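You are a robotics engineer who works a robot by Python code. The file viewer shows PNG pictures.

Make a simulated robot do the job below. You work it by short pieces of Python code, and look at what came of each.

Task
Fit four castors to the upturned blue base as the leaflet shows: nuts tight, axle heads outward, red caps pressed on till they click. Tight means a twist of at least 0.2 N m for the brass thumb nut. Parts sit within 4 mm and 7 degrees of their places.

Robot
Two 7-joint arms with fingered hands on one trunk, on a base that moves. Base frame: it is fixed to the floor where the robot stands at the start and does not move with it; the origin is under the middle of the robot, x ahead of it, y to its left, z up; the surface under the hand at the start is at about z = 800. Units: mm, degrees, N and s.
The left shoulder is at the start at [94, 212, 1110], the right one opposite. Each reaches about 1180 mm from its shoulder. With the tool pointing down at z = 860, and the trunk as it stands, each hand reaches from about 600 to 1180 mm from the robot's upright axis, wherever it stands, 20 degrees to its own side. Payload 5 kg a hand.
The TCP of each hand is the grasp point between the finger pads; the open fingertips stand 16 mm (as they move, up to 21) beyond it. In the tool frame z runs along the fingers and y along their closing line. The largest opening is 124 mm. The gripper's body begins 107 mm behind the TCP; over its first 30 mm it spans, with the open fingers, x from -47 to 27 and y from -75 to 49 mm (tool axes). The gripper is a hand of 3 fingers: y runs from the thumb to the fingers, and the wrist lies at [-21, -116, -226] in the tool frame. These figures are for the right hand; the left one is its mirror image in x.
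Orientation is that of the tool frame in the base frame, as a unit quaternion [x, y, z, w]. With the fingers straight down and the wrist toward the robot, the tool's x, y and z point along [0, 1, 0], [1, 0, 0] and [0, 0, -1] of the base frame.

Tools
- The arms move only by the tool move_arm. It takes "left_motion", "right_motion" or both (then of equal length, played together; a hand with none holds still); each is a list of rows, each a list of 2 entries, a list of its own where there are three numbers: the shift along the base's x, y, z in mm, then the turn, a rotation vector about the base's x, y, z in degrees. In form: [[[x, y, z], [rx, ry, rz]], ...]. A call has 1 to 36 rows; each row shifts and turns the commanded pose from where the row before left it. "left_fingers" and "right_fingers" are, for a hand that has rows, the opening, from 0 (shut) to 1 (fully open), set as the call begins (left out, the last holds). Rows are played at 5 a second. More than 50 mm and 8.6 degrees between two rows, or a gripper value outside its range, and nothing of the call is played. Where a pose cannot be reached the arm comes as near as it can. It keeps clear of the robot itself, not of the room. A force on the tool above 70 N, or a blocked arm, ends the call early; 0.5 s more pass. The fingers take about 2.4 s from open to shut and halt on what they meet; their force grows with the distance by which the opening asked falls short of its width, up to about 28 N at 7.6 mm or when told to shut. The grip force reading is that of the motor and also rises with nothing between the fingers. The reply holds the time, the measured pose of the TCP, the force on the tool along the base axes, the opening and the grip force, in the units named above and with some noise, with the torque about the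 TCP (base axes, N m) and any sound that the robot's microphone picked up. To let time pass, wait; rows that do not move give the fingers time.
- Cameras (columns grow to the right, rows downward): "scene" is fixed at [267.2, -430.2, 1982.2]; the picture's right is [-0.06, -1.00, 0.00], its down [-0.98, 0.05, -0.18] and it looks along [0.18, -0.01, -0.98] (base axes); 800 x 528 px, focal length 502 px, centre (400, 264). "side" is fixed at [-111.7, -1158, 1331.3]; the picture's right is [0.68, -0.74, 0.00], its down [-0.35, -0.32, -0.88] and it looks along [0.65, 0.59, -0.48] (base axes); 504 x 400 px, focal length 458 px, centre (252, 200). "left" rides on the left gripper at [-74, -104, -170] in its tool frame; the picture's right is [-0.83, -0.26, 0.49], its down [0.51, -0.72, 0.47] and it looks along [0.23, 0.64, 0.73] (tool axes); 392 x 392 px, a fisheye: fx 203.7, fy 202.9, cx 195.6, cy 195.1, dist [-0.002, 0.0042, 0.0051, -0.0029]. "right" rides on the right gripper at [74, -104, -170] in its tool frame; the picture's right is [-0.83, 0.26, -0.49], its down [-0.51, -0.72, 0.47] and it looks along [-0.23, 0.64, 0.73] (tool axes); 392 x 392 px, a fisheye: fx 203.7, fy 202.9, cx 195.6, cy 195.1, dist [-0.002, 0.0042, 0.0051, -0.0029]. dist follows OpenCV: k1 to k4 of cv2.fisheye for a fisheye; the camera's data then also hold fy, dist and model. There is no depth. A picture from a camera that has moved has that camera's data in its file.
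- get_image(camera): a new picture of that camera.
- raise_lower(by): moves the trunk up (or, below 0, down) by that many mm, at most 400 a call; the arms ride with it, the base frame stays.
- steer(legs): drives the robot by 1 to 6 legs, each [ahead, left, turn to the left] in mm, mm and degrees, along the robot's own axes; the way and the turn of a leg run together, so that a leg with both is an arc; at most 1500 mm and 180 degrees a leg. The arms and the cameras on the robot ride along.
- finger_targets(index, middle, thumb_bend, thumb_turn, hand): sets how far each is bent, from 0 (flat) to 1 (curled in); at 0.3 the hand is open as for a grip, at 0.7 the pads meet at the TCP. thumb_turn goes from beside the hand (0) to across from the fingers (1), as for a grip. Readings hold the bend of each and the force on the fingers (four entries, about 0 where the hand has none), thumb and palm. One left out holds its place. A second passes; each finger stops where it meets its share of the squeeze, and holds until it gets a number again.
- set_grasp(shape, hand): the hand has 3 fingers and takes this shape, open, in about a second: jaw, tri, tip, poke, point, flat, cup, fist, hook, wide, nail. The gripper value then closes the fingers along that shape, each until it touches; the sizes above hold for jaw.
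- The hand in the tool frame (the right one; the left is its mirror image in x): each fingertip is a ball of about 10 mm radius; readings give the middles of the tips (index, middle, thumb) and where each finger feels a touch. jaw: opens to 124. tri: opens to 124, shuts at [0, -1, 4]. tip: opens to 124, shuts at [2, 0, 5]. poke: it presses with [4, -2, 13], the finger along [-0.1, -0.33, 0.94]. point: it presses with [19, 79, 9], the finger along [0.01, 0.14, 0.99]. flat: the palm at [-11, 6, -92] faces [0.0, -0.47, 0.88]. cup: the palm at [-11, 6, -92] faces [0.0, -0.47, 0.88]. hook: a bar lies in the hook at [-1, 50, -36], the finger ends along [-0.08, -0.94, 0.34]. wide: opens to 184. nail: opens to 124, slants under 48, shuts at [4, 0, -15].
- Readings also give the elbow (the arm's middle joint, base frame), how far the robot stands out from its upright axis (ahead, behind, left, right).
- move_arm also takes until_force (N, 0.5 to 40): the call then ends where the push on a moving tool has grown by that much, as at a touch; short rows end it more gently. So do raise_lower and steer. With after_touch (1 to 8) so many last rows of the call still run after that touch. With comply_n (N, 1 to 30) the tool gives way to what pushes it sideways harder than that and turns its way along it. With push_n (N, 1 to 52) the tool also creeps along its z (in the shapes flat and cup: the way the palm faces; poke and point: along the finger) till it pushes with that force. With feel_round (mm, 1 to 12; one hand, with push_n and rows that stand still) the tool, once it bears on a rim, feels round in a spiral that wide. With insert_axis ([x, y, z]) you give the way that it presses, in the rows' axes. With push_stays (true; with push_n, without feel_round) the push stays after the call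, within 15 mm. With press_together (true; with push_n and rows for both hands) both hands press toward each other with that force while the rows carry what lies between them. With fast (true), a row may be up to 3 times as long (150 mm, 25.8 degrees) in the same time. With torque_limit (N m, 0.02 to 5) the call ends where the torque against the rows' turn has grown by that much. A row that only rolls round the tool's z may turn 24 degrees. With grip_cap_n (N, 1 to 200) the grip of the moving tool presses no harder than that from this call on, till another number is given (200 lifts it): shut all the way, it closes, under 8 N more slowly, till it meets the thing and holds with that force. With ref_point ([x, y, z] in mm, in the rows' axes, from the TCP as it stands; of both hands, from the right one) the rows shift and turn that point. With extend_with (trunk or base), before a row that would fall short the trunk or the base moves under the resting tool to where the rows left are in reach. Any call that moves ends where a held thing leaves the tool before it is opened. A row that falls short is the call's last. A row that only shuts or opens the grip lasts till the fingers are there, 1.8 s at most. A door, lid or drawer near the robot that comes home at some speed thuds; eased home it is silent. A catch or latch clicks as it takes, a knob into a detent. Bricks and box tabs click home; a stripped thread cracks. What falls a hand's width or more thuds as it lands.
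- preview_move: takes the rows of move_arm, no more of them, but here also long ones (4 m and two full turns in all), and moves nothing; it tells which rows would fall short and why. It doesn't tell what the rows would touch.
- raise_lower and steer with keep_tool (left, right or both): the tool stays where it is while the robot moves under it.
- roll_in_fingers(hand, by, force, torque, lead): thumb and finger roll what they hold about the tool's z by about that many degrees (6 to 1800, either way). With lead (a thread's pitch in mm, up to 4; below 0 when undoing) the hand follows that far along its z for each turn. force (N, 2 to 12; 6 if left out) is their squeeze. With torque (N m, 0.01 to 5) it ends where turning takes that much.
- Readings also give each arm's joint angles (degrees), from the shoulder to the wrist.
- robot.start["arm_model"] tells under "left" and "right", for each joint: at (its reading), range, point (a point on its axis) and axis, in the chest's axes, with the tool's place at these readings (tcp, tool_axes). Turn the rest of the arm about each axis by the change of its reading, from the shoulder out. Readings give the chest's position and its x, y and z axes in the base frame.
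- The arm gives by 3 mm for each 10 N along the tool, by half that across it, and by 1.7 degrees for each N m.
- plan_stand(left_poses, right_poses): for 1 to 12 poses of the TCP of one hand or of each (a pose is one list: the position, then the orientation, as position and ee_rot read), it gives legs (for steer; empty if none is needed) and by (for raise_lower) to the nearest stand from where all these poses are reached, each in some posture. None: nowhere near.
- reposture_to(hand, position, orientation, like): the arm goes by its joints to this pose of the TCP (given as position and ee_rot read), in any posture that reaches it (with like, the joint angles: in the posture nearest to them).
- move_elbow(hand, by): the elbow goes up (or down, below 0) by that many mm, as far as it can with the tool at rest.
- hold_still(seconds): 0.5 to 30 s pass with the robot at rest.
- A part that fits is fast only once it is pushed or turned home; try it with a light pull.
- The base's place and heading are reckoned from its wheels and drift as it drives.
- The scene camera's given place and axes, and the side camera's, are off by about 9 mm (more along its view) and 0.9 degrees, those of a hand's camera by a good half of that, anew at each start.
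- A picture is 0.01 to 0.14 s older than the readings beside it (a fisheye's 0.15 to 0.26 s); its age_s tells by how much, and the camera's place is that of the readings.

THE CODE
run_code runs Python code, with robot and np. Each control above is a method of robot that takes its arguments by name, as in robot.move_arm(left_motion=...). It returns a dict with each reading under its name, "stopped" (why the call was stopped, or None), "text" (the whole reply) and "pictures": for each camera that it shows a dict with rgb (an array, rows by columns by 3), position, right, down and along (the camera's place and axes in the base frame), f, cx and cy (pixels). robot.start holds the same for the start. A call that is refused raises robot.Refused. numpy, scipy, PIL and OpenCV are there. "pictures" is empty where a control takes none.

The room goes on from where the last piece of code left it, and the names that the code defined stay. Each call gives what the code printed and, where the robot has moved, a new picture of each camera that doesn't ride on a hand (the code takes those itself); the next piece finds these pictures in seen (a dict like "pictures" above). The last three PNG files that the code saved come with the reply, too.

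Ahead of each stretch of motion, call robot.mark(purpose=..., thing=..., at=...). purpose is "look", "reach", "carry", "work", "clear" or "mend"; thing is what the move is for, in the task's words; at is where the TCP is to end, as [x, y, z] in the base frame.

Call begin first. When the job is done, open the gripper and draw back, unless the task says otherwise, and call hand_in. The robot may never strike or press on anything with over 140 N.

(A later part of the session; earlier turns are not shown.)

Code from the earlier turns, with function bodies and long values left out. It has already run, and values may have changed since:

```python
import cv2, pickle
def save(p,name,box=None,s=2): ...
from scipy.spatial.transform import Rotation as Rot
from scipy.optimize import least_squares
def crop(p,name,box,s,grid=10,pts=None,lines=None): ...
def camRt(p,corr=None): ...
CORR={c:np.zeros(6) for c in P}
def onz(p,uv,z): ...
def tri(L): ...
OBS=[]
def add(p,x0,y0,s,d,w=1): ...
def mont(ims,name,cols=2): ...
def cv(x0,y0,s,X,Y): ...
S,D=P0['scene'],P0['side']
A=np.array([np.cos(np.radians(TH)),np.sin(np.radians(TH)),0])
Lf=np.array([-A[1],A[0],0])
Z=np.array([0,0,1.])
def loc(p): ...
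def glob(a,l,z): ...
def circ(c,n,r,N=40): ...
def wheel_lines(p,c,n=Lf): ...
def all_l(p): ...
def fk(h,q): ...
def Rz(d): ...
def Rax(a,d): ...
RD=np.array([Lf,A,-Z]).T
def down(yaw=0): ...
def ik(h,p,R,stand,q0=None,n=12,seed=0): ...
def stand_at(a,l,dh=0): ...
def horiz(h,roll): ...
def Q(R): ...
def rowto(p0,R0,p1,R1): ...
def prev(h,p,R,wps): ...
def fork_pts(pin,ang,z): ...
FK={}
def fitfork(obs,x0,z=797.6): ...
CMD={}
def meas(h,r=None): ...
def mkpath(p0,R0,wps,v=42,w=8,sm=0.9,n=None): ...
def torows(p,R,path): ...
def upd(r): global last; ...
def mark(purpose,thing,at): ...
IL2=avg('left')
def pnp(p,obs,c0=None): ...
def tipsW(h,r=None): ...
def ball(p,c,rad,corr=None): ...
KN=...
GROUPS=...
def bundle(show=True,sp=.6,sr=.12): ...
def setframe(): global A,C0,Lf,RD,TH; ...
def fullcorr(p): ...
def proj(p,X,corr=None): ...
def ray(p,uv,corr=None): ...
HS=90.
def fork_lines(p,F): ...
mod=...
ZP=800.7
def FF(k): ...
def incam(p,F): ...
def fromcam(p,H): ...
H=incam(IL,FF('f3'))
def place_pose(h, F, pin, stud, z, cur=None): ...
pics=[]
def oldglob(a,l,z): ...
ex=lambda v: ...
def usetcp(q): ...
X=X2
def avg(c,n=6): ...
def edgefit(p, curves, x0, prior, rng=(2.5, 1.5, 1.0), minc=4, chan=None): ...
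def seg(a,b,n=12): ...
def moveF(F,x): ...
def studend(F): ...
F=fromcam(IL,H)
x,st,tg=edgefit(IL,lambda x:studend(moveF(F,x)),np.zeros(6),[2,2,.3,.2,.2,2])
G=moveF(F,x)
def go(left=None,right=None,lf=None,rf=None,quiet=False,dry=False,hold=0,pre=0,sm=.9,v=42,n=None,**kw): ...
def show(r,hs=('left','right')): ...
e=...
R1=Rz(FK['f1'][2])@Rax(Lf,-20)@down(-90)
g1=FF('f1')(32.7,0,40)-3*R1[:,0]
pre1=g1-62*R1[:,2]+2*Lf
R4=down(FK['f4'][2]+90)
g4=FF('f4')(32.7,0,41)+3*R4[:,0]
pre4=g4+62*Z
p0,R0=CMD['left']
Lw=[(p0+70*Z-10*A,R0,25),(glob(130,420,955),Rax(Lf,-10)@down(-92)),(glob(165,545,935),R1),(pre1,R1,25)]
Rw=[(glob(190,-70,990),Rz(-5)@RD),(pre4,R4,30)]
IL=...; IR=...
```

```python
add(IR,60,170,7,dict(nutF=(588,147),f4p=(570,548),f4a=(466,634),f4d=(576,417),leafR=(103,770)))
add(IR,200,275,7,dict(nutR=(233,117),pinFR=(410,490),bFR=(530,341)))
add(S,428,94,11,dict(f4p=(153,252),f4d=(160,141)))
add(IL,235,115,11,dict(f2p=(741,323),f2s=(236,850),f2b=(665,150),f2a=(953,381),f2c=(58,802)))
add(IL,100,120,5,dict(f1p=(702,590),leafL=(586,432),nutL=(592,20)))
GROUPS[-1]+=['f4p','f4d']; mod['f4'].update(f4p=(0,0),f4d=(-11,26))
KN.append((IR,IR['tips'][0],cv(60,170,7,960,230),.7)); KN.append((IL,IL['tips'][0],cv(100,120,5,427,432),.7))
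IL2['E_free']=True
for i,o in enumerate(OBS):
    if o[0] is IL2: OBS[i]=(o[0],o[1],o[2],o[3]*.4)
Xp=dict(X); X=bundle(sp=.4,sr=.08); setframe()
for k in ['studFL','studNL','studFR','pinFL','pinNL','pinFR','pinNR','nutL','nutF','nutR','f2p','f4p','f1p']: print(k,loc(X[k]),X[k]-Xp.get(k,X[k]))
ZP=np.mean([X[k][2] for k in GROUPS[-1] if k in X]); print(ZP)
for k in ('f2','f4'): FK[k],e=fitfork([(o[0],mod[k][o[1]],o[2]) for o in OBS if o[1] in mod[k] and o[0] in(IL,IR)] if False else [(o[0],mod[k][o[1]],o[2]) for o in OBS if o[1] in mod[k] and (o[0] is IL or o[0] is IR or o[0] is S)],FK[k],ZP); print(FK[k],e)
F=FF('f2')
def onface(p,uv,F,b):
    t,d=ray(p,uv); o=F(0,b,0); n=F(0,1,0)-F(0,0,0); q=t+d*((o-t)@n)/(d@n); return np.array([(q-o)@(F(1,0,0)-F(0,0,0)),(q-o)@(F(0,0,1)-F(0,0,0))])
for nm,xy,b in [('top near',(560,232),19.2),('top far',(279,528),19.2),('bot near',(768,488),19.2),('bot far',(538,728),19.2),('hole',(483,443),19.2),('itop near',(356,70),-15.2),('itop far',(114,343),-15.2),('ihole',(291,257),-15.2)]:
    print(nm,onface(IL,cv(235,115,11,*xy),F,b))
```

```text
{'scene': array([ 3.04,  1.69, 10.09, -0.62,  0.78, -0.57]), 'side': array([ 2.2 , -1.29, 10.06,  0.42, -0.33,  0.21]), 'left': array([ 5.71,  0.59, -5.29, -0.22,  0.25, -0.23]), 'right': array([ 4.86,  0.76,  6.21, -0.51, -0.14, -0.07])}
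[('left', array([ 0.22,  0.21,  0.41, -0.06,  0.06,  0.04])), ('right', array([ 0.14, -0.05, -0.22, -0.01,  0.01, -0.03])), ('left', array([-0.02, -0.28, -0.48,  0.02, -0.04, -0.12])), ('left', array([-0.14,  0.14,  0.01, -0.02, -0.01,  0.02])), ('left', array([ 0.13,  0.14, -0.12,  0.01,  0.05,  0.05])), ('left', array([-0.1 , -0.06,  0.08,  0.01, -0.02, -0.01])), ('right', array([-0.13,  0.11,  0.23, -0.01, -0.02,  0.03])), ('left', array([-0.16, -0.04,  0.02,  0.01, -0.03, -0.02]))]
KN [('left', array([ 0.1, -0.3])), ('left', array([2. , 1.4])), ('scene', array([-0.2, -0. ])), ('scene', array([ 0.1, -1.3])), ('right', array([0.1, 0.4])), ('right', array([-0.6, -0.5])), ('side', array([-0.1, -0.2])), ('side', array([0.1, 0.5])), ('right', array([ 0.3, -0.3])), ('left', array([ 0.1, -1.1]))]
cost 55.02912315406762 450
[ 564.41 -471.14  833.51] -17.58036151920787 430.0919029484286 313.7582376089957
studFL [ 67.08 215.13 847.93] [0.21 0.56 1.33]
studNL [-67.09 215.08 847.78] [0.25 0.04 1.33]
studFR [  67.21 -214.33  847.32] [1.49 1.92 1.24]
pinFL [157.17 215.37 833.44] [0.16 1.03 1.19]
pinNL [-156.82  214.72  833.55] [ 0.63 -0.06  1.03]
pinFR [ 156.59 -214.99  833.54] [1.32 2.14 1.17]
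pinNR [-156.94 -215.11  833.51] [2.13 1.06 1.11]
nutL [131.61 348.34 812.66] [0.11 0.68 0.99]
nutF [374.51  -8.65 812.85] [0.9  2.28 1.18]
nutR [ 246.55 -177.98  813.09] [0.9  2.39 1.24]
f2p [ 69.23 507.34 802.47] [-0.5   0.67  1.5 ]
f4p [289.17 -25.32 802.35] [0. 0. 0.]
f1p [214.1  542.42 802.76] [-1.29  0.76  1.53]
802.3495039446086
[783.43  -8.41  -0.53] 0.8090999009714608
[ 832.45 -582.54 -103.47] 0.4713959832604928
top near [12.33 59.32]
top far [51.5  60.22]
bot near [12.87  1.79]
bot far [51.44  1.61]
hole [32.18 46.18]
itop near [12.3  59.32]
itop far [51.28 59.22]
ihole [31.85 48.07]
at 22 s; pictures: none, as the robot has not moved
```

```python
def fork_lines(p,F):
    L=[[F(-11,-25.5),F(105.5,-25.5),F(105.5,25.5),F(-11,25.5),F(-11,-25.5)]]
    for s in(-1,1):
        L.append([F(12,s*19.2,60),F(52,s*19.2,60),F(52,s*15.2,60),F(12,s*15.2,60),F(12,s*19.2,60)])
        L.append([F(12,s*19.2,60),F(12,s*19.2,0),F(52,s*19.2,0),F(52,s*19.2,60)])
        L.append(circ(F(32,s*19.2,48),F(0,1)-F(0,0),5.5))
    up=F(0,0,1)-F(0,0,0)
    L+=[circ(F(0,0),up,4.7),circ(F(HS,0),up,4.7)]
    out=[]
    for l in L:
        l=np.array(l); l=np.concatenate([np.linspace(l[i],l[i+1],6) for i in range(len(l)-1)]); out.append(proj(p,l))
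    return out
c_=lambda *a:cv(100,120,5,*a)
FK['f1'],e=fitfork([(IL,(0,0),c_(702,590)),(IL,(-11,-25.5),c_(694,491)),(IL,(-11,25.5),c_(771,650)),(IL,(105.5,25.5),c_(485,830)),(S,(90,0),cv(130,20,5,490,185))],FK['f1'],ZP); print(FK['f1'],e)
R1=Rz(FK['f1'][2])@Rax(Lf,-20)@down(-90); g1=FF('f1')(32,0,38)-3*R1[:,0]+1.2*R1[:,1]
R4=down(FK['f4'][2]+90); g4=FF('f4')(32,0,39)+3*R4[:,0]+0.5*R4[:,1]
print(loc(g1),loc(g4))
mark('reach','castor forks',g1)
r=go(left=[(g1-30*R1[:,2],R1),(g1,R1)],right=[(g4+30*Z,R4),(g4,R4)],v=18)
r=go(left=[(g1,R1)],right=[(g4,R4)],lf=0,rf=0,grip_cap_n=18)
IL=avg('left'); IR=avg('right')
mont([crop(IL,None,(150,170,290,300),5,lines=fork_lines(IL,FF('f1'))),crop(IR,None,(100,170,240,300),5,lines=fork_lines(IR,FF('f4')))],'a.png')
```

```text
[932.48 -19.22  -4.16] 0.4185823858227309
[243.39 538.68 839.32] [282.9  -53.56 841.35]
t 23.3  {}
left loc [242.  538.3 840.9] err [-1.4 -0.4  1.6] [-0.1 -0.2  0.1] F [-0.8  0.5 -0.3] M [-0.02 -0.01 -0.03] w 55.8 gf 0.1
   q [109, 13, -59, 50, 96, -77, -89] elb [-240.  724. 1002.] tips [[-8.3, 38.3, 4.6], [16.0, 38.0, 4.9], [1.0, -39.3, 4.0]] ff [0.0, 0.7, 0.1, 0.0, 0.0, 0.0] touch [None, [18.7, 66.4, -11.3], None]
right loc [281.9 -52.6 839.8] err [-1.   1.  -1.5] [-0.1  0.2 -0.3] F [0.2 0.4 0.4] M [ 0.02 -0.   -0.03] w 61.6 gf 0.3
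   q [-19, 117, 32, 88, 71, -46, 66] elb [-204. -231. 1229.] tips [[9.0, 41.6, 5.5], [-15.3, 40.6, 5.3], [0.0, -42.0, 4.5]]
t 25.2  {}
left loc [242.1 538.  840.7] err [-1.3 -0.7  1.4] [-0.1 -0.2  0.1] F [-0.2  0.2  0.2] M [-0.04 -0.02  0.02] w 30.8 gf 18.5
   q [109, 13, -59, 51, 96, -77, -89] elb [-240.  724. 1002.] tips [[-8.5, 23.8, 5.3], [16.6, 23.9, 5.0], [0.0, -29.5, 4.0]] ff [11.4, 6.2, 0.0, 0.0, 17.1, 0.0] touch [[-8.1, 17.0, 5.2], [16.3, 17.1, 4.8], [0.3, -21.2, 3.7]]
right loc [282.2 -52.7 839.6] err [-0.7  0.9 -1.7] [-0.1  0.1 -0.3] F [ 0.1 -0.1 -0. ] M [-0.03 -0.04  0.01] w 31.7 gf 17.8
   q [-19, 117, 32, 88, 71, -46, 66] elb [-204. -231. 1229.] tips [[8.2, 24.7, 5.3], [-16.3, 26.2, 4.7], [0.3, -27.8, 3.4]] ff [11.1, 5.6, 0.0, 0.0, 16.6, 0.0] touch [[8.6, 17.8, 5.0], [-15.7, 16.7, 5.0], [0.1, -21.3, 2.8]]
at 25 s; pictures: scene, side, a.png
```

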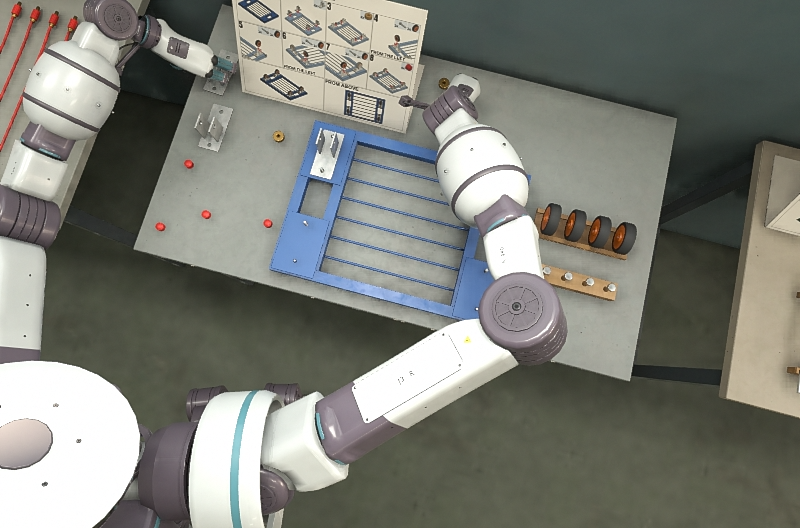

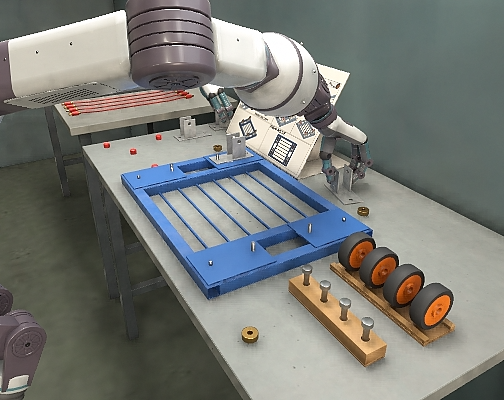

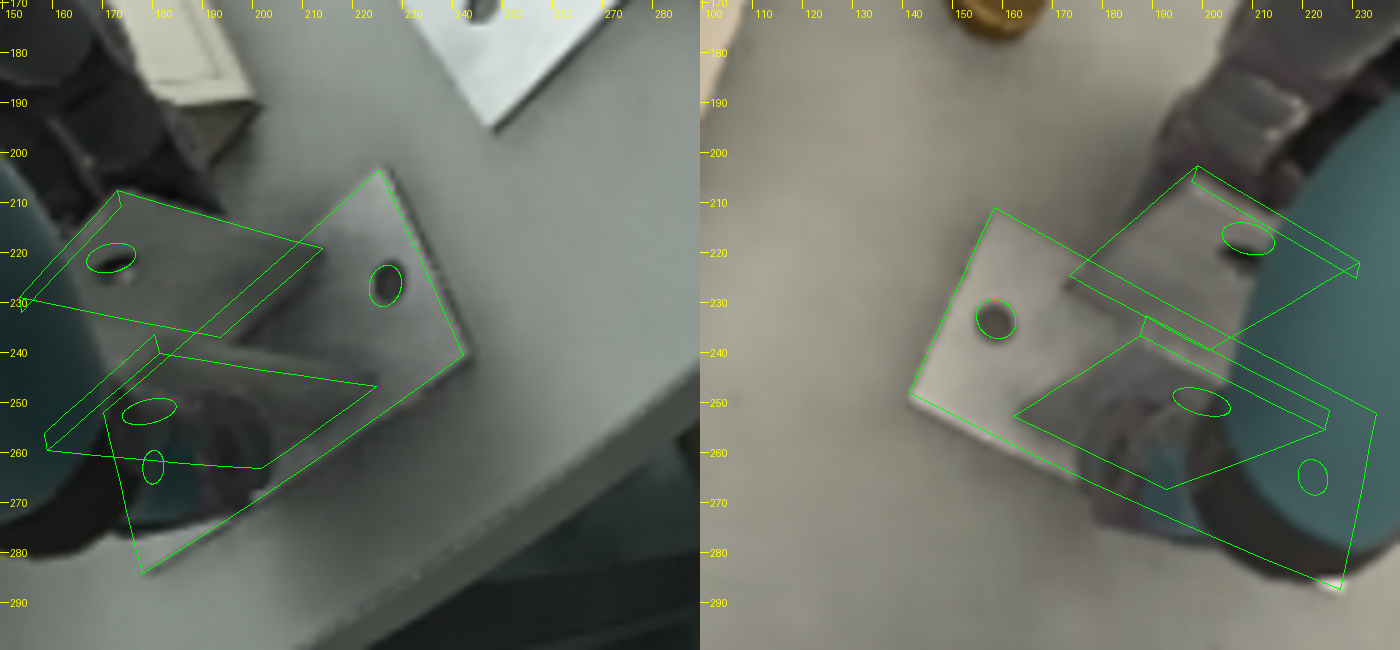

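```python
HL=incam(IL,FF('f1')); HR=incam(IR,FF('f4')); IL_g,IR_g=IL,IR
STUD={'FL':glob(67,215,848),'NL':glob(-67,215,848),'FR':glob(67,-215,848),'NR':glob(-67,-215,848)}
PIN={'FL':glob(157,215,834),'NL':glob(-157,215,834),'FR':glob(157,-215,834),'NR':glob(-157,-215,834)}
pL,RL=place_pose('left',FF('f1'),PIN['NL'],STUD['NL'],858); pR,RR=place_pose('right',FF('f4'),PIN['FR'],STUD['FR'],864)
for h in('left','right'): CMD[h]=meas(h)
p0,R0=CMD['left']; q0,Q0=CMD['right']
Lw=[(p0+80*Z-25*A+4*Lf,R0,25),(glob(60,470,925),R0),(pL+22*Z+40*Lf+15*A,RL),(pL,RL,20)]
Rw=[(q0+66*Z,Q0,25),(pR+50*Lf+5*Z+20*A,Rz(12)@RR),(pR+50*Lf,RR)]
if go(left=Lw,right=Rw,dry=True):
    mark('carry','castor forks',pL-26*Z)
    r=go(left=Lw,right=Rw,hold=2)
    IL=avg('left'); IR=avg('right')
    FL_=fromcam(IL,HL); FR_=fromcam(IR,HR); print(loc(FL_(90,0)),loc(FL_(0,0)),loc(FR_(90,0)),loc(FR_(0,0)))
    crop(IL,'a.png',(150,130,330,310),6,lines=fork_lines(IL,FL_),pts=[proj(IL,v) for v in X.values()])
    crop(IR,'b.png',(70,110,260,310),6,lines=fork_lines(IR,FR_),pts=[proj(IR,v) for v in X.values()])
```

```text
19 rows; ['every row is in reach']
t 29.7  {}
left loc [-128.7  211.9  895.4] err [ 0.3 -1.2 -1. ] [-0.3  0.1 -0.3] F [-0.2 -0.5 -3. ] M [0.   0.02 0.  ] w 29.5 gf 17.8
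   q [105, 16, -71, 123, 67, -71, -13] elb [-261.  739.  958.] tips [[-9.0, 23.6, 4.7], [14.2, 24.4, 5.6], [0.0, -29.5, 4.0]] ff [11.2, 5.9, 0.1, 0.0, 17.3, 0.1] touch [[-8.4, 17.5, 4.8], [15.0, 16.7, 5.4], [-0.2, -20.3, 4.5]]
right loc [ 129.1 -165.6  901. ] err [ 0.5 -1.  -0.3] [0.  0.3 0.1] F [-0.4 -0.4 -3. ] M [ 0.02 -0.04 -0.01] w 31.2 gf 18.0
   q [-4, 111, 27, 99, 76, -97, 128] elb [-259. -268. 1241.] tips [[8.2, 24.7, 5.3], [-16.3, 26.2, 4.7], [-0.4, -29.1, 3.3]] ff [11.6, 6.1, 0.0, 0.0, 18.0, 0.0] touch [[8.2, 17.0, 4.9], [-16.9, 16.3, 5.1], [-0.9, -21.1, 2.6]]
[-66.69 213.27 856.96] [-156.69  213.76  857.07] [  67.29 -166.14  864.03] [ 157.29 -165.91  863.62]
at 30 s; pictures: scene, side, a.png, b.png
```

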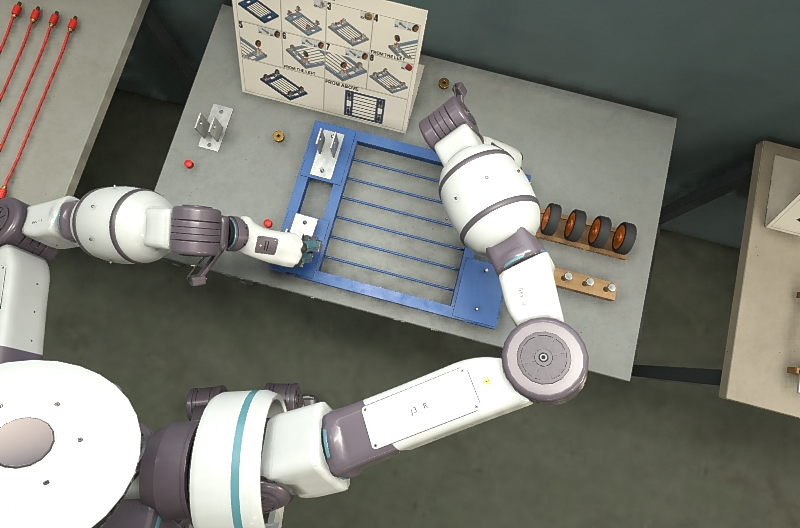

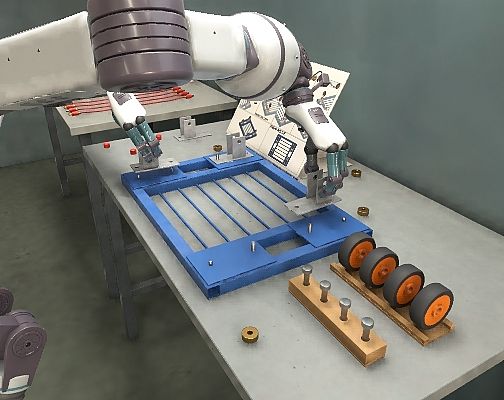

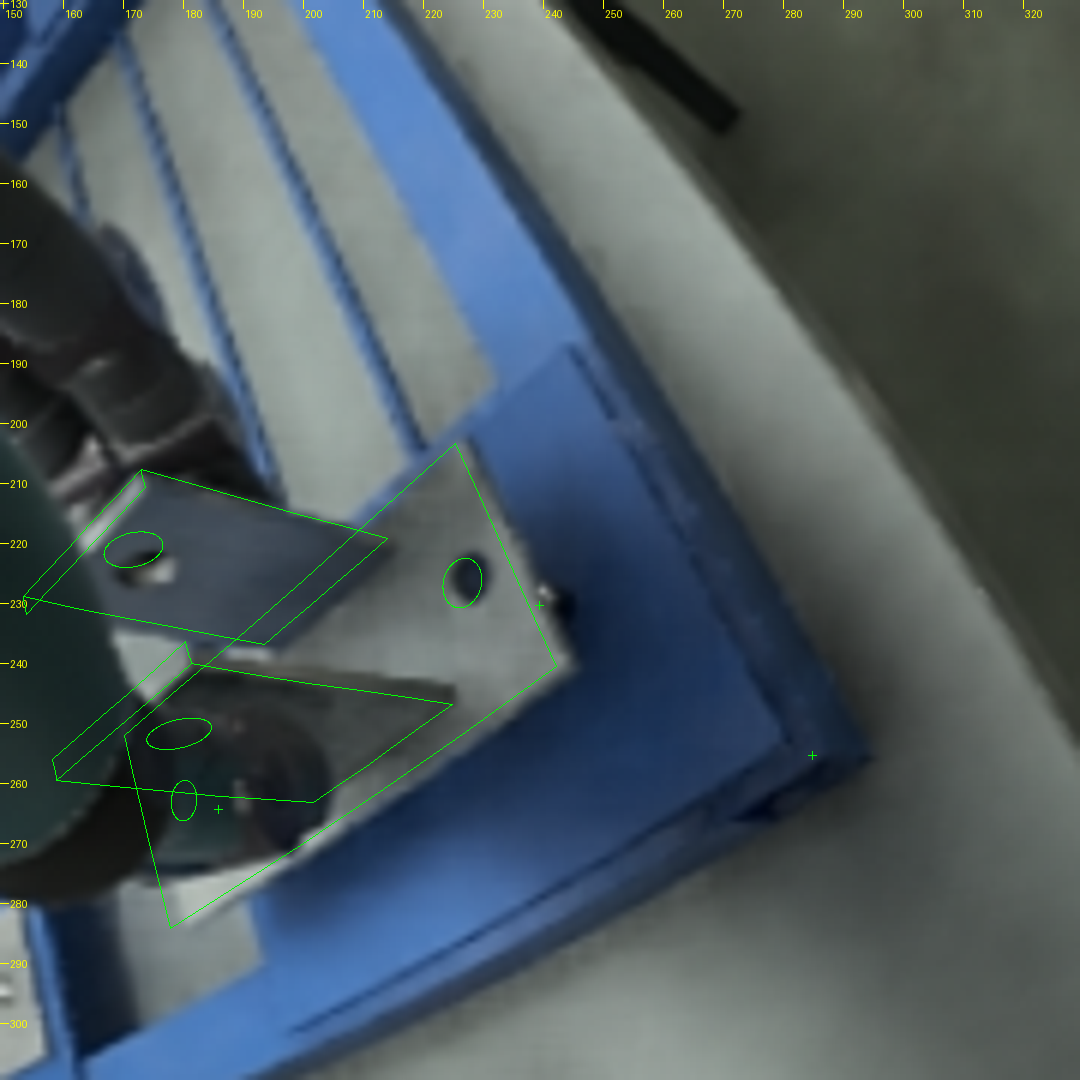

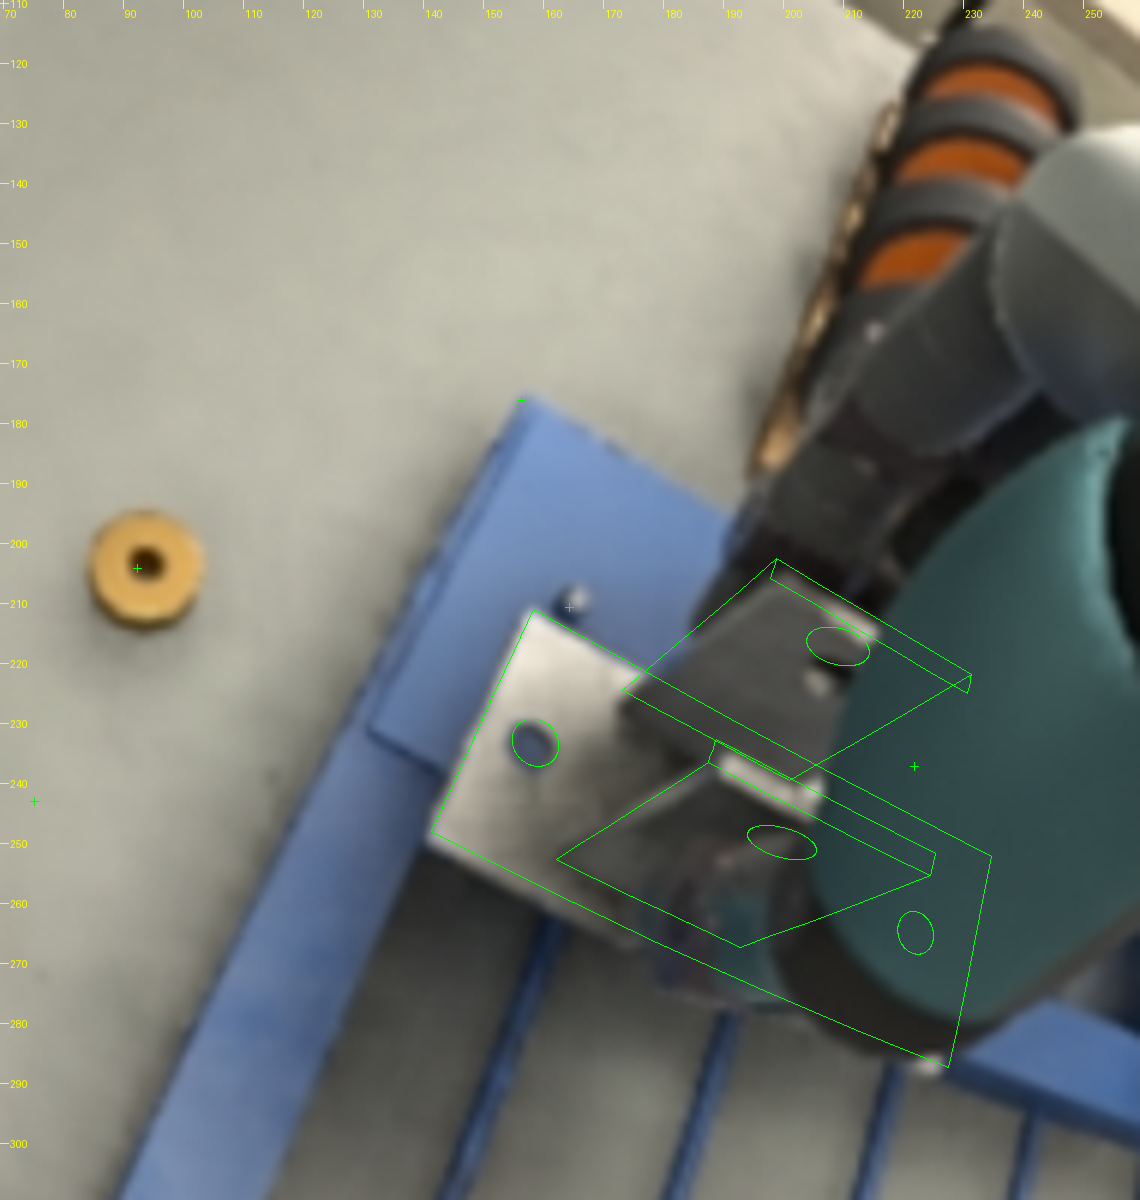

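```python
add(IR,70,110,6,dict(nutR=(147,563),pinFR=(577,598),bFR=(527,394)))
add(IL,150,130,6,dict(pinNL=(545,595)),w=.6)
Xp=dict(X); Cp={k:v.copy() for k,v in CORR.items()}; X=bundle(sp=.4,sr=.08); setframe()
for k in ['studFL','studNL','studFR','pinFL','pinNL','pinFR','pinNR','nutL','nutF','nutR','f2p']: print(k,loc(X[k]),X[k]-Xp.get(k,X[k]))
from matplotlib.path import Path as MP
DIM=dict(a0=-11.,a1=105.5,hw=25.5,th=3.,c0=12.,c1=52.,bo=19.2,bi=15.2,H=60.,hr=4.7)
def boxes(d): return [((d['a0'],-d['hw'],-d['th']),(d['a1'],d['hw'],0)),((d['c0'],d['bi'],0),(d['c1'],d['bo'],d['H'])),((d['c0'],-d['bo'],0),(d['c1'],-d['bi'],d['H']))]
def fork_edges(d):
    E=[]
    for lo,hi in boxes(d):
        B=np.array([lo,hi])
        for ax in range(3):
            o=[k for k in range(3) if k!=ax]
            for i in(0,1):
                for j in(0,1):
                    a=np.zeros(3);a[o[0]]=B[i,o[0]];a[o[1]]=B[j,o[1]];b=a.copy();a[ax]=B[0,ax]+1.5;b[ax]=B[1,ax]-1.5
                    n={0:(50 if lo[2]<0 else 16),1:(22 if lo[2]<0 else 0),2:(0 if lo[2]<0 else 22)}[ax]
                    if n: E.append(np.linspace(a,b,n))
    E+=[circ(np.array([0,0,0.]),Z,d['hr'],14),circ(np.array([90,0,0.]),Z,d['hr'],14)]
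    return E
def FM(F): o=F(0,0,0); return o,np.array([F(1,0,0)-o,F(0,1,0)-o,F(0,0,1)-o]).T
def visible(p,F,d,mask):
    o,M=FM(F); t=M.T@(camRt(p,fullcorr(p))[1]-o); sel=[]
    for E in fork_edges(d):
        ok=np.ones(len(E),bool)
        for lo,hi in boxes(d):
            lo=np.array(lo)+.05;hi=np.array(hi)-.05; dr=t-E; t1=(lo-E)/dr;t2=(hi-E)/dr
            tn=np.minimum(t1,t2).max(1);tf=np.maximum(t1,t2).min(1); ok&=~((tn<tf)&(tf>0))
        if mask is not None: ok&=~MP(mask).contains_points(proj(p,E@M.T+o))
        idx=np.where(ok)[0]; runs=[r for r in np.split(idx,np.where(np.diff(idx)>1)[0]+1) if len(r)>=3]; sel.append(runs)
    return sel
def curvesF(F,d,sel):
    o,M=FM(F); return [E[r]@M.T+o for E,runs in zip(fork_edges(d),sel) for r in runs]
def fitF(p,F,mask=None,prior=(1.5,1.5,.7,.5,.7,1),rng=(1.6,1.2,.8)):
    sel=visible(p,F,DIM,mask); x,st,tg=edgefit(p,lambda x:curvesF(moveF(F,x),DIM,sel),np.zeros(6),prior,rng); G=moveF(F,x)
    print('fit',x,st,'stud hole',loc(G(90,0)),'pin hole',loc(G(0,0))); return G,[proj(p,c) for c in curvesF(G,DIM,sel)]
Ipre=[o[0] for o in OBS if o[1]=='f2p'][-1]; keys=list(DIM)
sel=visible(Ipre,FF('f2'),DIM,None)
x,st,tg=edgefit(Ipre,lambda x:curvesF(moveF(FF('f2'),x[:6]),{k:DIM[k]+x[6+i] for i,k in enumerate(keys)},sel),np.zeros(16),[2,2,.3,.1,.1,1]+[1]*10,(1.2,1,.8))
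print(x[:6],st,{k:round(DIM[k]+x[6+i],2) for i,k in enumerate(keys)})
ML=[(140,190),(160,213),(169,233),(173,246),(180,245),(196,245),(206,255),(206,269),(198,275),(172,279),(140,283)]
MR=[(213,205),(207,235),(203,250),(190,247),(176,255),(175,270),(182,279),(205,284),(220,287),(232,287),(270,270),(270,170)]
GL,l1=fitF(IL,fromcam(IL,HL),ML); GR,l2=fitF(IR,fromcam(IR,HR),MR)
mont([crop(IL,None,(150,195,255,295),7,lines=l1),crop(IR,None,(135,195,240,295),7,lines=l2)],'a.png')
```

```text
{'scene': array([ 3.92,  1.71,  8.6 , -0.66,  0.75, -0.52]), 'side': array([ 1.73, -0.67,  8.28,  0.42, -0.32,  0.25]), 'left': array([ 5.7 ,  0.76, -5.6 , -0.18,  0.28, -0.19]), 'right': array([ 5.02,  1.14,  5.45, -0.56, -0.14, -0.07])}
[('left', array([ 0.14,  0.24,  0.32, -0.08,  0.04,  0.05])), ('right', array([ 0.14, -0.05, -0.24, -0.  ,  0.02, -0.01])), ('left', array([ 0.06, -0.31, -0.53,  0.02, -0.02, -0.14])), ('left', array([ 0.01,  0.09, -0.01, -0.02,  0.01,  0.01])), ('left', array([ 0.17,  0.05, -0.08,  0.04,  0.05,  0.05])), ('left', array([-0.12, -0.13,  0.08,  0.02, -0.03, -0.02])), ('right', array([ 0.11,  0.09,  0.43, -0.  ,  0.02,  0.01])), ('left', array([-0.19, -0.03,  0.06,  0.01, -0.04, -0.02])), ('right', array([-0.19,  0.21, -0.09, -0.05, -0.04,  0.  ])), ('left', array([-0.12,  0.21, -0.01, -0.03, -0.02,  0.01]))]
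KN [('left', array([-0.2, -0.2])), ('left', array([1.8, 1.4])), ('scene', array([-0.1, -0. ])), ('scene', array([ 0.2, -1.3])), ('right', array([-0., -0.])), ('right', array([-0.8, -0.9])), ('side', array([ 0. , -0.2])), ('side', array([0.2, 0.4])), ('right', array([-0.2, -0.8])), ('left', array([ 0.1, -1.2]))]
cost 59.735805785002526 470
[ 563.47 -471.6   833.37] -17.63212854784036 430.77685581397026 314.06451723964244
studFL [ 67.33 215.64 847.64] [-0.38 -0.17 -0.29]
studNL [-67.03 215.69 847.49] [-0.49  0.1  -0.28]
studFR [  67.42 -214.48  847.08] [-0.99 -0.67 -0.23]
pinFL [157.39 215.8  833.28] [-0.45 -0.31 -0.16]
pinNL [-157.14  214.97  833.37] [-0.95 -0.05 -0.18]
pinFR [ 156.67 -215.53  833.48] [-1.26 -1.08 -0.06]
pinNR [-156.92 -215.24  833.36] [-1.11 -0.4  -0.15]
nutL [131.95 349.09 812.38] [-0.13 -0.06 -0.28]
nutF [375.    -8.34 812.56] [-0.49 -0.63 -0.3 ]
nutR [ 246.55 -178.19  812.87] [-1.23 -0.83 -0.23]
f2p [ 69.38 508.2  802.17] [-0.12  0.11 -0.29]
Traceback (most recent call last):
  File "code31", line 6, in <module>
    from matplotlib.path import Path as MP
ModuleNotFoundError: No module named 'matplotlib'
at 30 s; pictures: none, as the robot has not moved
```

```python
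def inpoly(mask,uv):
    m=np.array(mask,np.float32); return np.array([cv2.pointPolygonTest(m,(float(u),float(v)),False)>=0 for u,v in uv])
DIM=dict(a0=-11.,a1=105.5,hw=25.5,th=3.,c0=12.,c1=52.,bo=19.2,bi=15.2,H=60.,hr=4.7)
def boxes(d): return [((d['a0'],-d['hw'],-d['th']),(d['a1'],d['hw'],0)),((d['c0'],d['bi'],0),(d['c1'],d['bo'],d['H'])),((d['c0'],-d['bo'],0),(d['c1'],-d['bi'],d['H']))]
def fork_edges(d):
    E=[]
    for lo,hi in boxes(d):
        B=np.array([lo,hi])
        for ax in range(3):
            o=[k for k in range(3) if k!=ax]
            for i in(0,1):
                for j in(0,1):
                    a=np.zeros(3);a[o[0]]=B[i,o[0]];a[o[1]]=B[j,o[1]];b=a.copy();a[ax]=B[0,ax]+1.5;b[ax]=B[1,ax]-1.5
                    n={0:(50 if lo[2]<0 else 16),1:(22 if lo[2]<0 else 0),2:(0 if lo[2]<0 else 22)}[ax]
                    if n: E.append(np.linspace(a,b,n))
    E+=[circ(np.array([0,0,0.]),Z,d['hr'],14),circ(np.array([90,0,0.]),Z,d['hr'],14)]
    return E
def FM(F): o=F(0,0,0); return o,np.array([F(1,0,0)-o,F(0,1,0)-o,F(0,0,1)-o]).T
def visible(p,F,d,mask):
    o,M=FM(F); t=M.T@(camRt(p,fullcorr(p))[1]-o); sel=[]
    for E in fork_edges(d):
        ok=np.ones(len(E),bool)
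        for lo,hi in boxes(d):
            lo=np.array(lo)+.05;hi=np.array(hi)-.05; dr=t-E; t1=(lo-E)/dr;t2=(hi-E)/dr
            tn=np.minimum(t1,t2).max(1);tf=np.maximum(t1,t2).min(1); ok&=~((tn<tf)&(tf>0))
        if mask is not None: ok&=~inpoly(mask,proj(p,E@M.T+o))
        idx=np.where(ok)[0]; runs=[r for r in np.split(idx,np.where(np.diff(idx)>1)[0]+1) if len(r)>=3]; sel.append(runs)
    return sel
def curvesF(F,d,sel):
    o,M=FM(F); return [E[r]@M.T+o for E,runs in zip(fork_edges(d),sel) for r in runs]
def fitF(p,F,mask=None,prior=(1.5,1.5,.7,.5,.7,1),rng=(1.6,1.2,.8)):
    sel=visible(p,F,DIM,mask); x,st,tg=edgefit(p,lambda x:curvesF(moveF(F,x),DIM,sel),np.zeros(6),prior,rng); G=moveF(F,x)
    print('fit',x,st,'stud hole',loc(G(90,0)),'pin hole',loc(G(0,0))); return G,[proj(p,c) for c in curvesF(G,DIM,sel)]
Ipre=[o[0] for o in OBS if o[1]=='f2p'][-1]; keys=list(DIM)
sel=visible(Ipre,FF('f2'),DIM,None)
x,st,tg=edgefit(Ipre,lambda x:curvesF(moveF(FF('f2'),x[:6]),{k:DIM[k]+x[6+i] for i,k in enumerate(keys)},sel),np.zeros(16),[2,2,.3,.1,.1,1]+[1]*10,(1.2,1,.8))
print(x[:6],st,{k:round(float(DIM[k]+x[6+i]),2) for i,k in enumerate(keys)})
ML=[(140,190),(160,213),(169,233),(173,246),(180,245),(196,245),(206,255),(206,269),(198,275),(172,279),(140,283)]
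MR=[(213,205),(207,235),(203,250),(190,247),(176,255),(175,270),(182,279),(205,284),(220,287),(232,287),(270,270),(270,170)]
GL,l1=fitF(IL,fromcam(IL,HL),ML); GR,l2=fitF(IR,fromcam(IR,HR),MR)
mont([crop(IL,None,(150,195,255,295),7,lines=l1),crop(IR,None,(135,195,240,295),7,lines=l2)],'a.png')
```

```text
Traceback (most recent call last):
  File "code23", line 18, in edgefit
    s=least_squares(f,x,loss='cauchy'); x=s.x
  File "code23", line 17, in <lambda>
    f=lambda y: np.r_[((proj(p,np.concatenate(curves(y)))-tg)*ns).sum(1)*ws/.3,(y-x0)/np.array(prior)]
                                              ~~~~~~^^^
  File "code32", line 37, in <lambda>
    x,st,tg=edgefit(Ipre,lambda x:curvesF(moveF(FF('f2'),x[:6]),{k:DIM[k]+x[6+i] for i,k in enumerate(keys)},sel),np.zeros(16),[2,2,.3,.1,.1,1]+[1]*10,(1.2,1,.8))
                                  ~~~~~~~^^^^^^^^^^^^^^^^^^^^^^^^^^^^^^^^^^^^^^^^^^^^^^^^^^^^^^^^^^^^^^^^^^^^^^^^
  File "code32", line 31, in curvesF
    o,M=FM(F); return [E[r]@M.T+o for E,runs in zip(fork_edges(d),sel) for r in runs]
                       ~^^^
IndexError: index 30 is out of bounds for axis 0 with size 16
at 30 s; pictures: none, as the robot has not moved
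```

```python
def fork_edges(d):
    E=[]
    for bi,(lo,hi) in enumerate(boxes(d)):
        B=np.array([lo,hi])
        for ax in range(3):
            o=[k for k in range(3) if k!=ax]
            for i in(0,1):
                for j in(0,1):
                    a=np.zeros(3);a[o[0]]=B[i,o[0]];a[o[1]]=B[j,o[1]];b=a.copy();a[ax]=B[0,ax]+1.5;b[ax]=B[1,ax]-1.5
                    n=((50,22,0) if bi==0 else (16,0,22))[ax]
                    if n: E.append(np.linspace(a,b,n))
    E+=[circ(np.array([0,0,0.]),Z,d['hr'],14),circ(np.array([90,0,0.]),Z,d['hr'],14)]
    return E
sel=visible(Ipre,FF('f2'),DIM,None)
x,st,tg=edgefit(Ipre,lambda x:curvesF(moveF(FF('f2'),x[:6]),{k:DIM[k]+x[6+i] for i,k in enumerate(keys)},sel),np.zeros(16),[2,2,.3,.1,.1,1]+[1]*10,(1.2,1,.8))
print(x[:6],st,{k:round(float(DIM[k]+x[6+i]),2) for i,k in enumerate(keys)})
ML=[(140,190),(160,213),(169,233),(173,246),(180,245),(196,245),(206,255),(206,269),(198,275),(172,279),(140,283)]
MR=[(213,205),(207,235),(203,250),(190,247),(176,255),(175,270),(182,279),(205,284),(220,287),(232,287),(270,270),(270,170)]
GL,l1=fitF(IL,fromcam(IL,HL),ML); GR,l2=fitF(IR,fromcam(IR,HR),MR)
mont([crop(IL,None,(150,195,255,295),7,lines=l1),crop(IR,None,(135,195,240,295),7,lines=l2)],'a.png')
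```

```text
[-0.2   0.42 -0.04 -0.02 -0.24  0.03] (340, 349, 0.1) {'a0': -10.98, 'a1': 105.94, 'hw': 25.94, 'th': 0.05, 'c0': 12.38, 'c1': 51.77, 'bo': 19.18, 'bi': 14.79, 'H': 60.03, 'hr': 4.75}
fit [-1.94  1.51  0.7  -0.17  2.   -0.5 ] (220, 297, 0.25) stud hole [-69.19 215.26 855.88] pin hole [-159.13  216.54  859.1 ]
fit [-0.88 -1.2   0.17 -0.   -0.93 -0.24] (153, 235, 0.23) stud hole [  68.42 -162.5   865.25] pin hole [ 158.4  -162.61  863.41]
at 30 s; pictures: a.png
```

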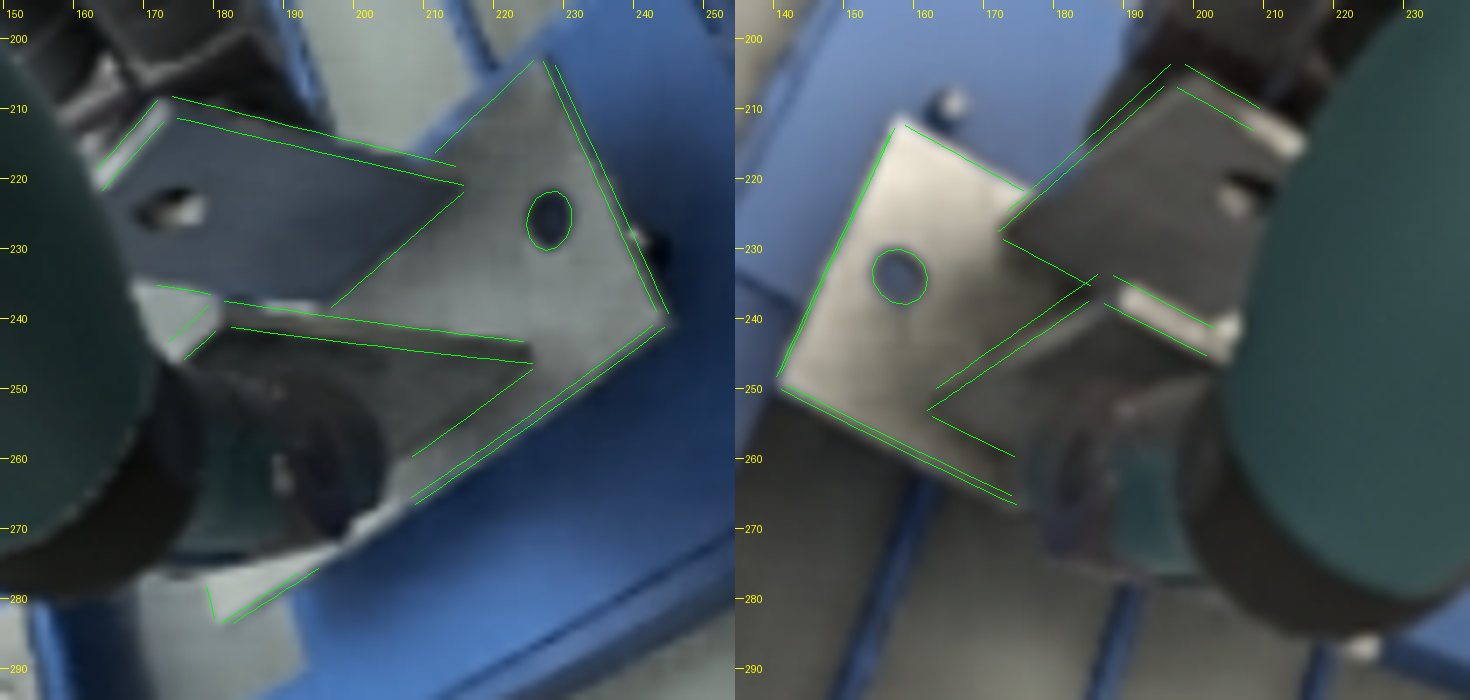

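```python
DIM.update(a1=106.,hw=26.,bo=19.1,bi=15.,hr=4.75)
def fitF(p,F,mask=None,prior=(2,2,1,.7,2,1.2),rng=(1.6,1.2,.8),starts=((0,0,0,0,0,0),(0,0,0,0,2,0),(-1,0,0,0,3.5,0))):
    best=None
    for s0 in starts:
        F0=moveF(F,np.array(s0,float)); sel=visible(p,F0,DIM,mask)
        x,st,tg=edgefit(p,lambda x:curvesF(moveF(F0,x),DIM,sel),np.zeros(6),prior,rng); G=moveF(F0,x)
        sc=st[0]/st[1]-st[2]; print('  ',x+s0,st,loc(G(90,0)),loc(G(0,0)))
        if best is None or sc>best[0]: best=(sc,G,sel)
    _,G,sel=best; print('stud hole',loc(G(90,0)),'pin hole',loc(G(0,0))); return G,[proj(p,c) for c in curvesF(G,DIM,sel)]
GL,l1=fitF(IL,fromcam(IL,HL),ML); GR,l2=fitF(IR,fromcam(IR,HR),MR)
print('pinFR here',loc(onz(IR,cv(70,110,6,577,598),833.4)),'pinNL here',loc(onz(IL,cv(150,130,6,545,595),833.4)))
mont([crop(IL,None,(150,195,255,295),7,lines=l1),crop(IR,None,(135,195,240,295),7,lines=l2+[proj(IR,seg(GR(98,-26),GR(106,-26)))])],'a.png')
```

```text
[-1.8   1.31  0.54 -0.06  2.19 -0.87] (222, 299, 0.23) [-69.19 214.76 855.54] [-159.1   216.62  859.05]
   [-1.91  1.34  0.52 -0.06  2.18 -0.86] (225, 301, 0.23) [-69.27 214.8  855.59] [-159.18  216.63  859.09]
   [-1.99  1.34  0.56 -0.07  2.24 -0.96] (235, 313, 0.23) [-69.38 214.69 855.57] [-159.28  216.67  859.15]
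stud hole [-69.38 214.69 855.57] pin hole [-159.28  216.67  859.15]
   [-1.08 -1.65  0.8   0.05 -1.08 -0.4 ] (167, 235, 0.21) [  68.52 -161.93  866.04] [ 158.49 -162.29  863.95]
   [-1.01 -1.48  0.49  0.07 -1.   -0.39] (167, 235, 0.22) [  68.48 -162.1   865.69] [ 158.46 -162.46  863.73]
   [-1.51 -1.91  0.35 -0.24  1.   -1.1 ] (127, 242, 0.18) [  70.23 -160.76  863.53] [ 160.21 -162.22  864.71]
stud hole [  68.52 -161.93  866.04] pin hole [ 158.49 -162.29  863.95]
pinFR here [ 156.67 -216.05  833.4 ] pinNL here [-158.01  214.41  833.4 ]
at 30 s; pictures: a.png
```

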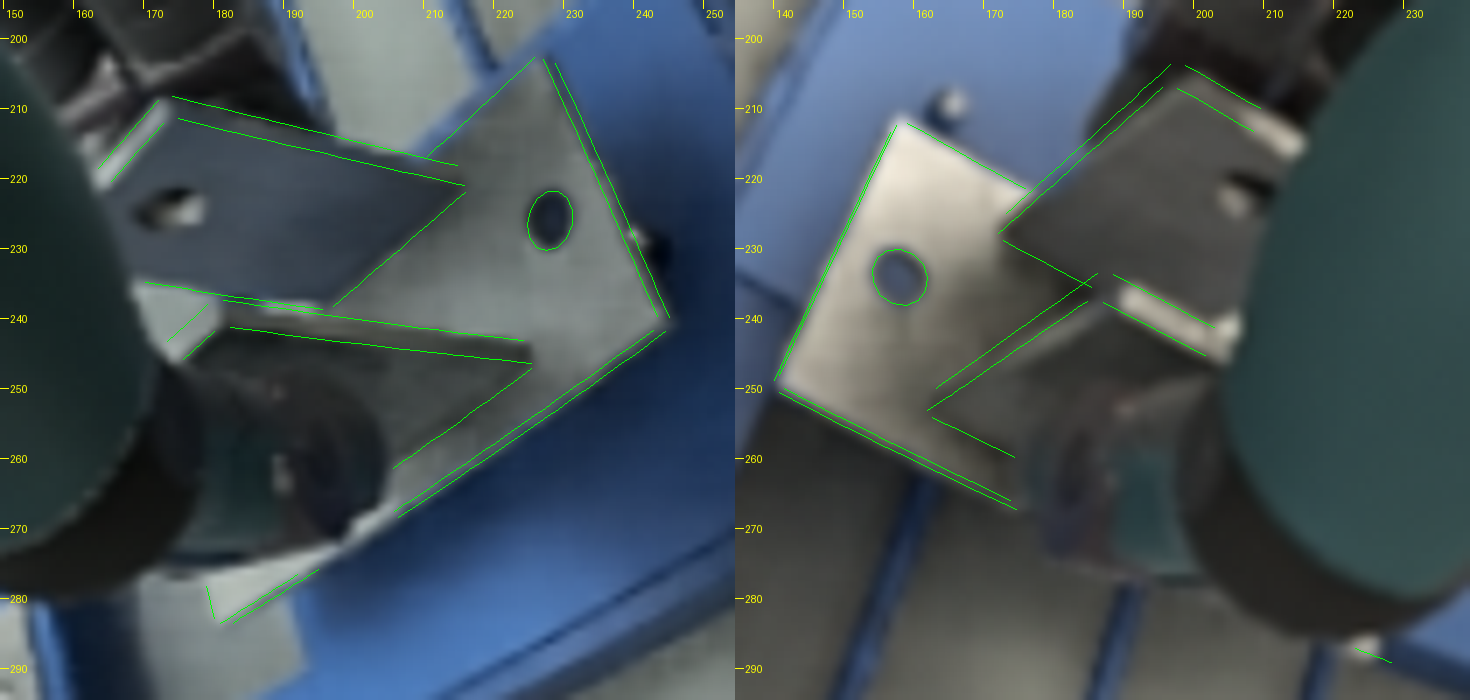

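```python
D1=avg('side',10)
mont([crop(IR_g,None,(135,195,240,295),7),crop(IR,None,(135,195,240,295),7),crop(D1,None,(275,160,355,225),9,lines=fork_lines(D1,fromcam(IR,HR))),crop(D1,None,(275,160,355,225),9)],'a.png')
```

```text
at 30 s; pictures: a.png
```

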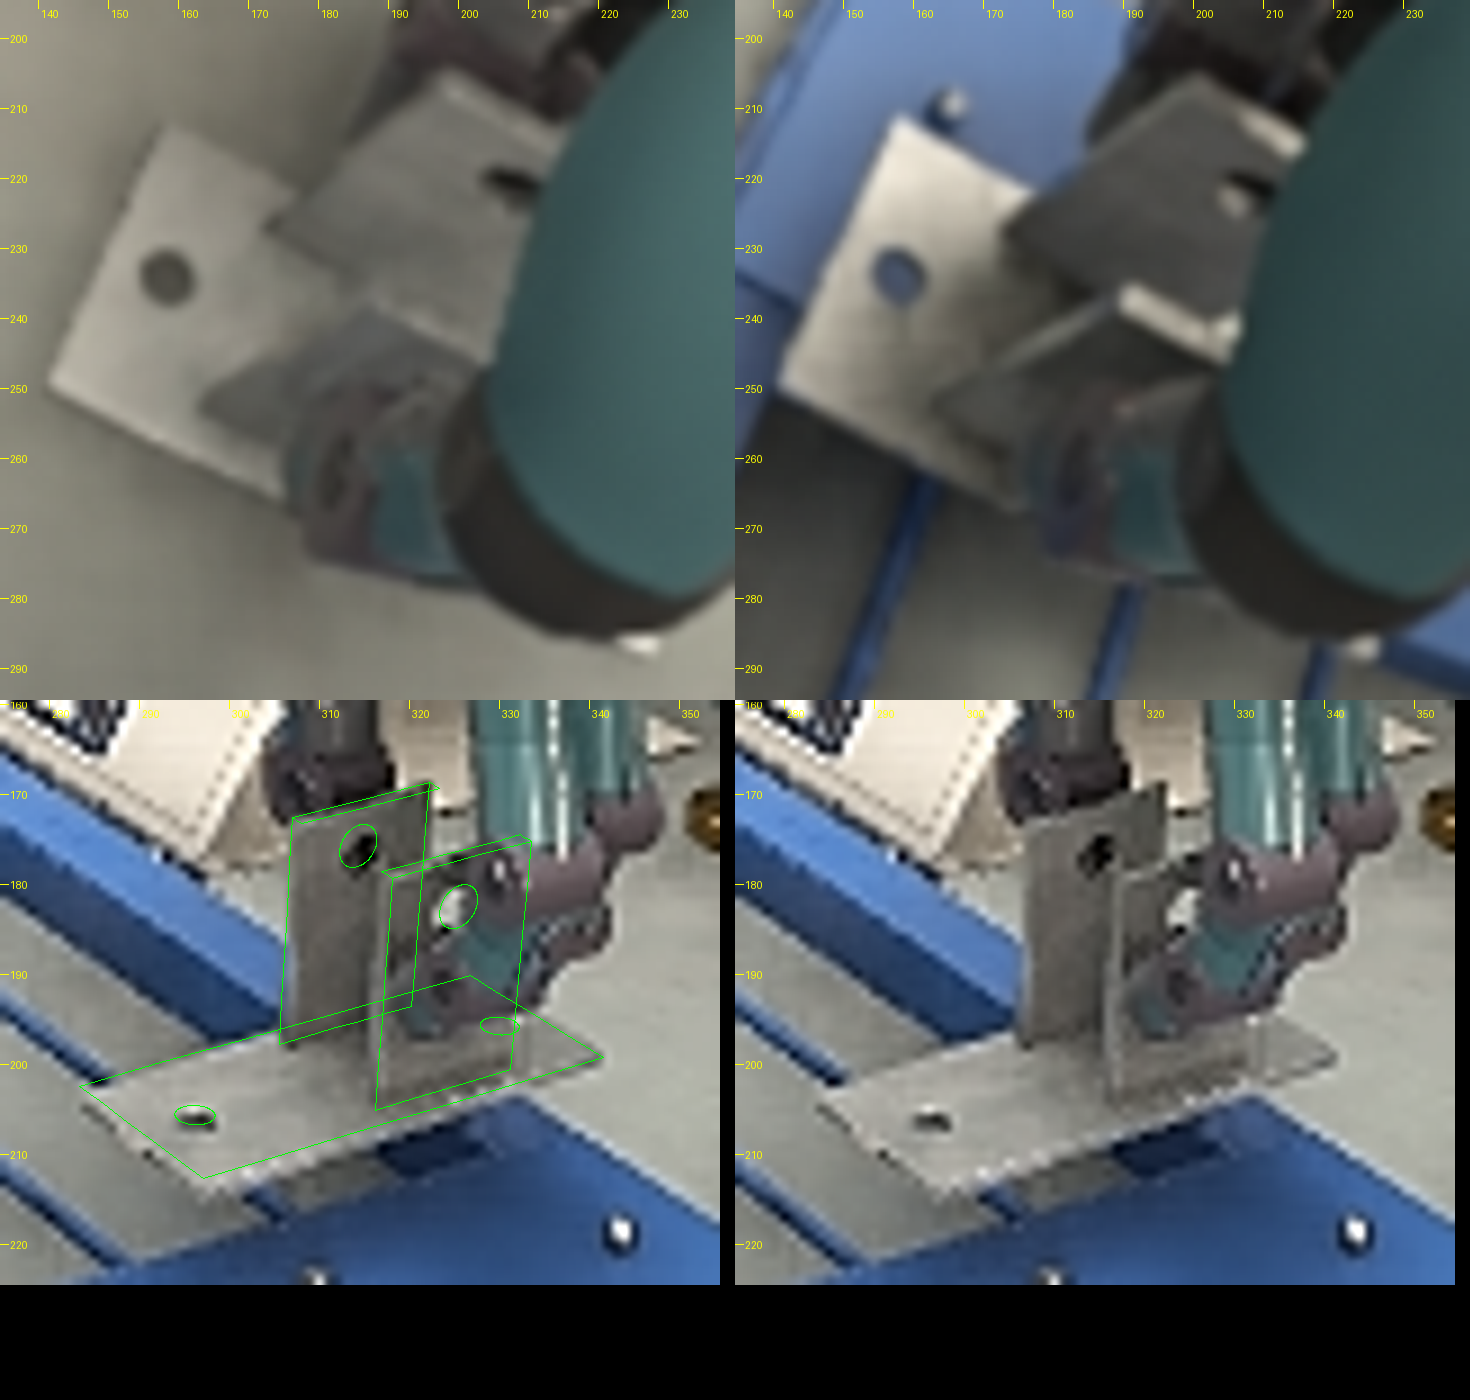

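```python
def fitFpts(F,obs,prior=(2,2,1.5,.7,3,1.2)):
    f=lambda x:np.r_[np.concatenate([(proj(p,moveF(F,x)(*m))-uv)/s for p,m,uv,s in obs]),x/np.array(prior)]
    s=least_squares(f,np.zeros(6),loss='soft_l1'); G=moveF(F,s.x); print(s.x,s.fun[:-6].round(1),'stud hole',loc(G(90,0)),'pin hole',loc(G(0,0))); return G
c_=lambda *a:cv(135,195,7,*a); d_=lambda *a:cv(275,160,9,*a)
GR=fitFpts(fromcam(IR,HR),[(IR,(0,0,-.5),c_(163,277),.2),(IR,(-11,26,0),c_(165,113),.35),(IR,(-11,-26,-3),c_(42,387),.4),(IR,(106,-26,-3),c_(646,652),.5),(IR,(12,19,60),c_(461,70),.5),(IR,(12,15,0),c_(265,238),.5),(IR,(12,-19,0),c_(192,410),.5),(IR,(12,-15,60),c_(392,283),.5),
 (D1,(90,0,0),d_(197,417),.5),(D1,(106,26,0),d_(212,486),.6),(D1,(106,-26,0),d_(82,399),.6),(D1,(-11,26,0),d_(605,353),.6)])
mont([crop(IR,None,(135,195,240,295),7,lines=fork_lines(IR,GR)),crop(D1,None,(275,160,355,225),9,lines=fork_lines(D1,GR))],'a.png')
```

```text
[ 0.72 -1.01  0.19  0.53  1.66  1.17] [ 2.5 -0.6 -0.3  0.5 -0.4  1.  -2.5  0.3 -0.9 -0.5 -1.2 -1.5  0.6  0.5 -0.1 -0.3  0.   0.9 -0.8  0.1 -0.8 -0.7 -0.3 -0.8] stud hole [  68.46 -164.41  862.71] pin hole [ 158.41 -162.31  864.92]
at 30 s; pictures: a.png
```

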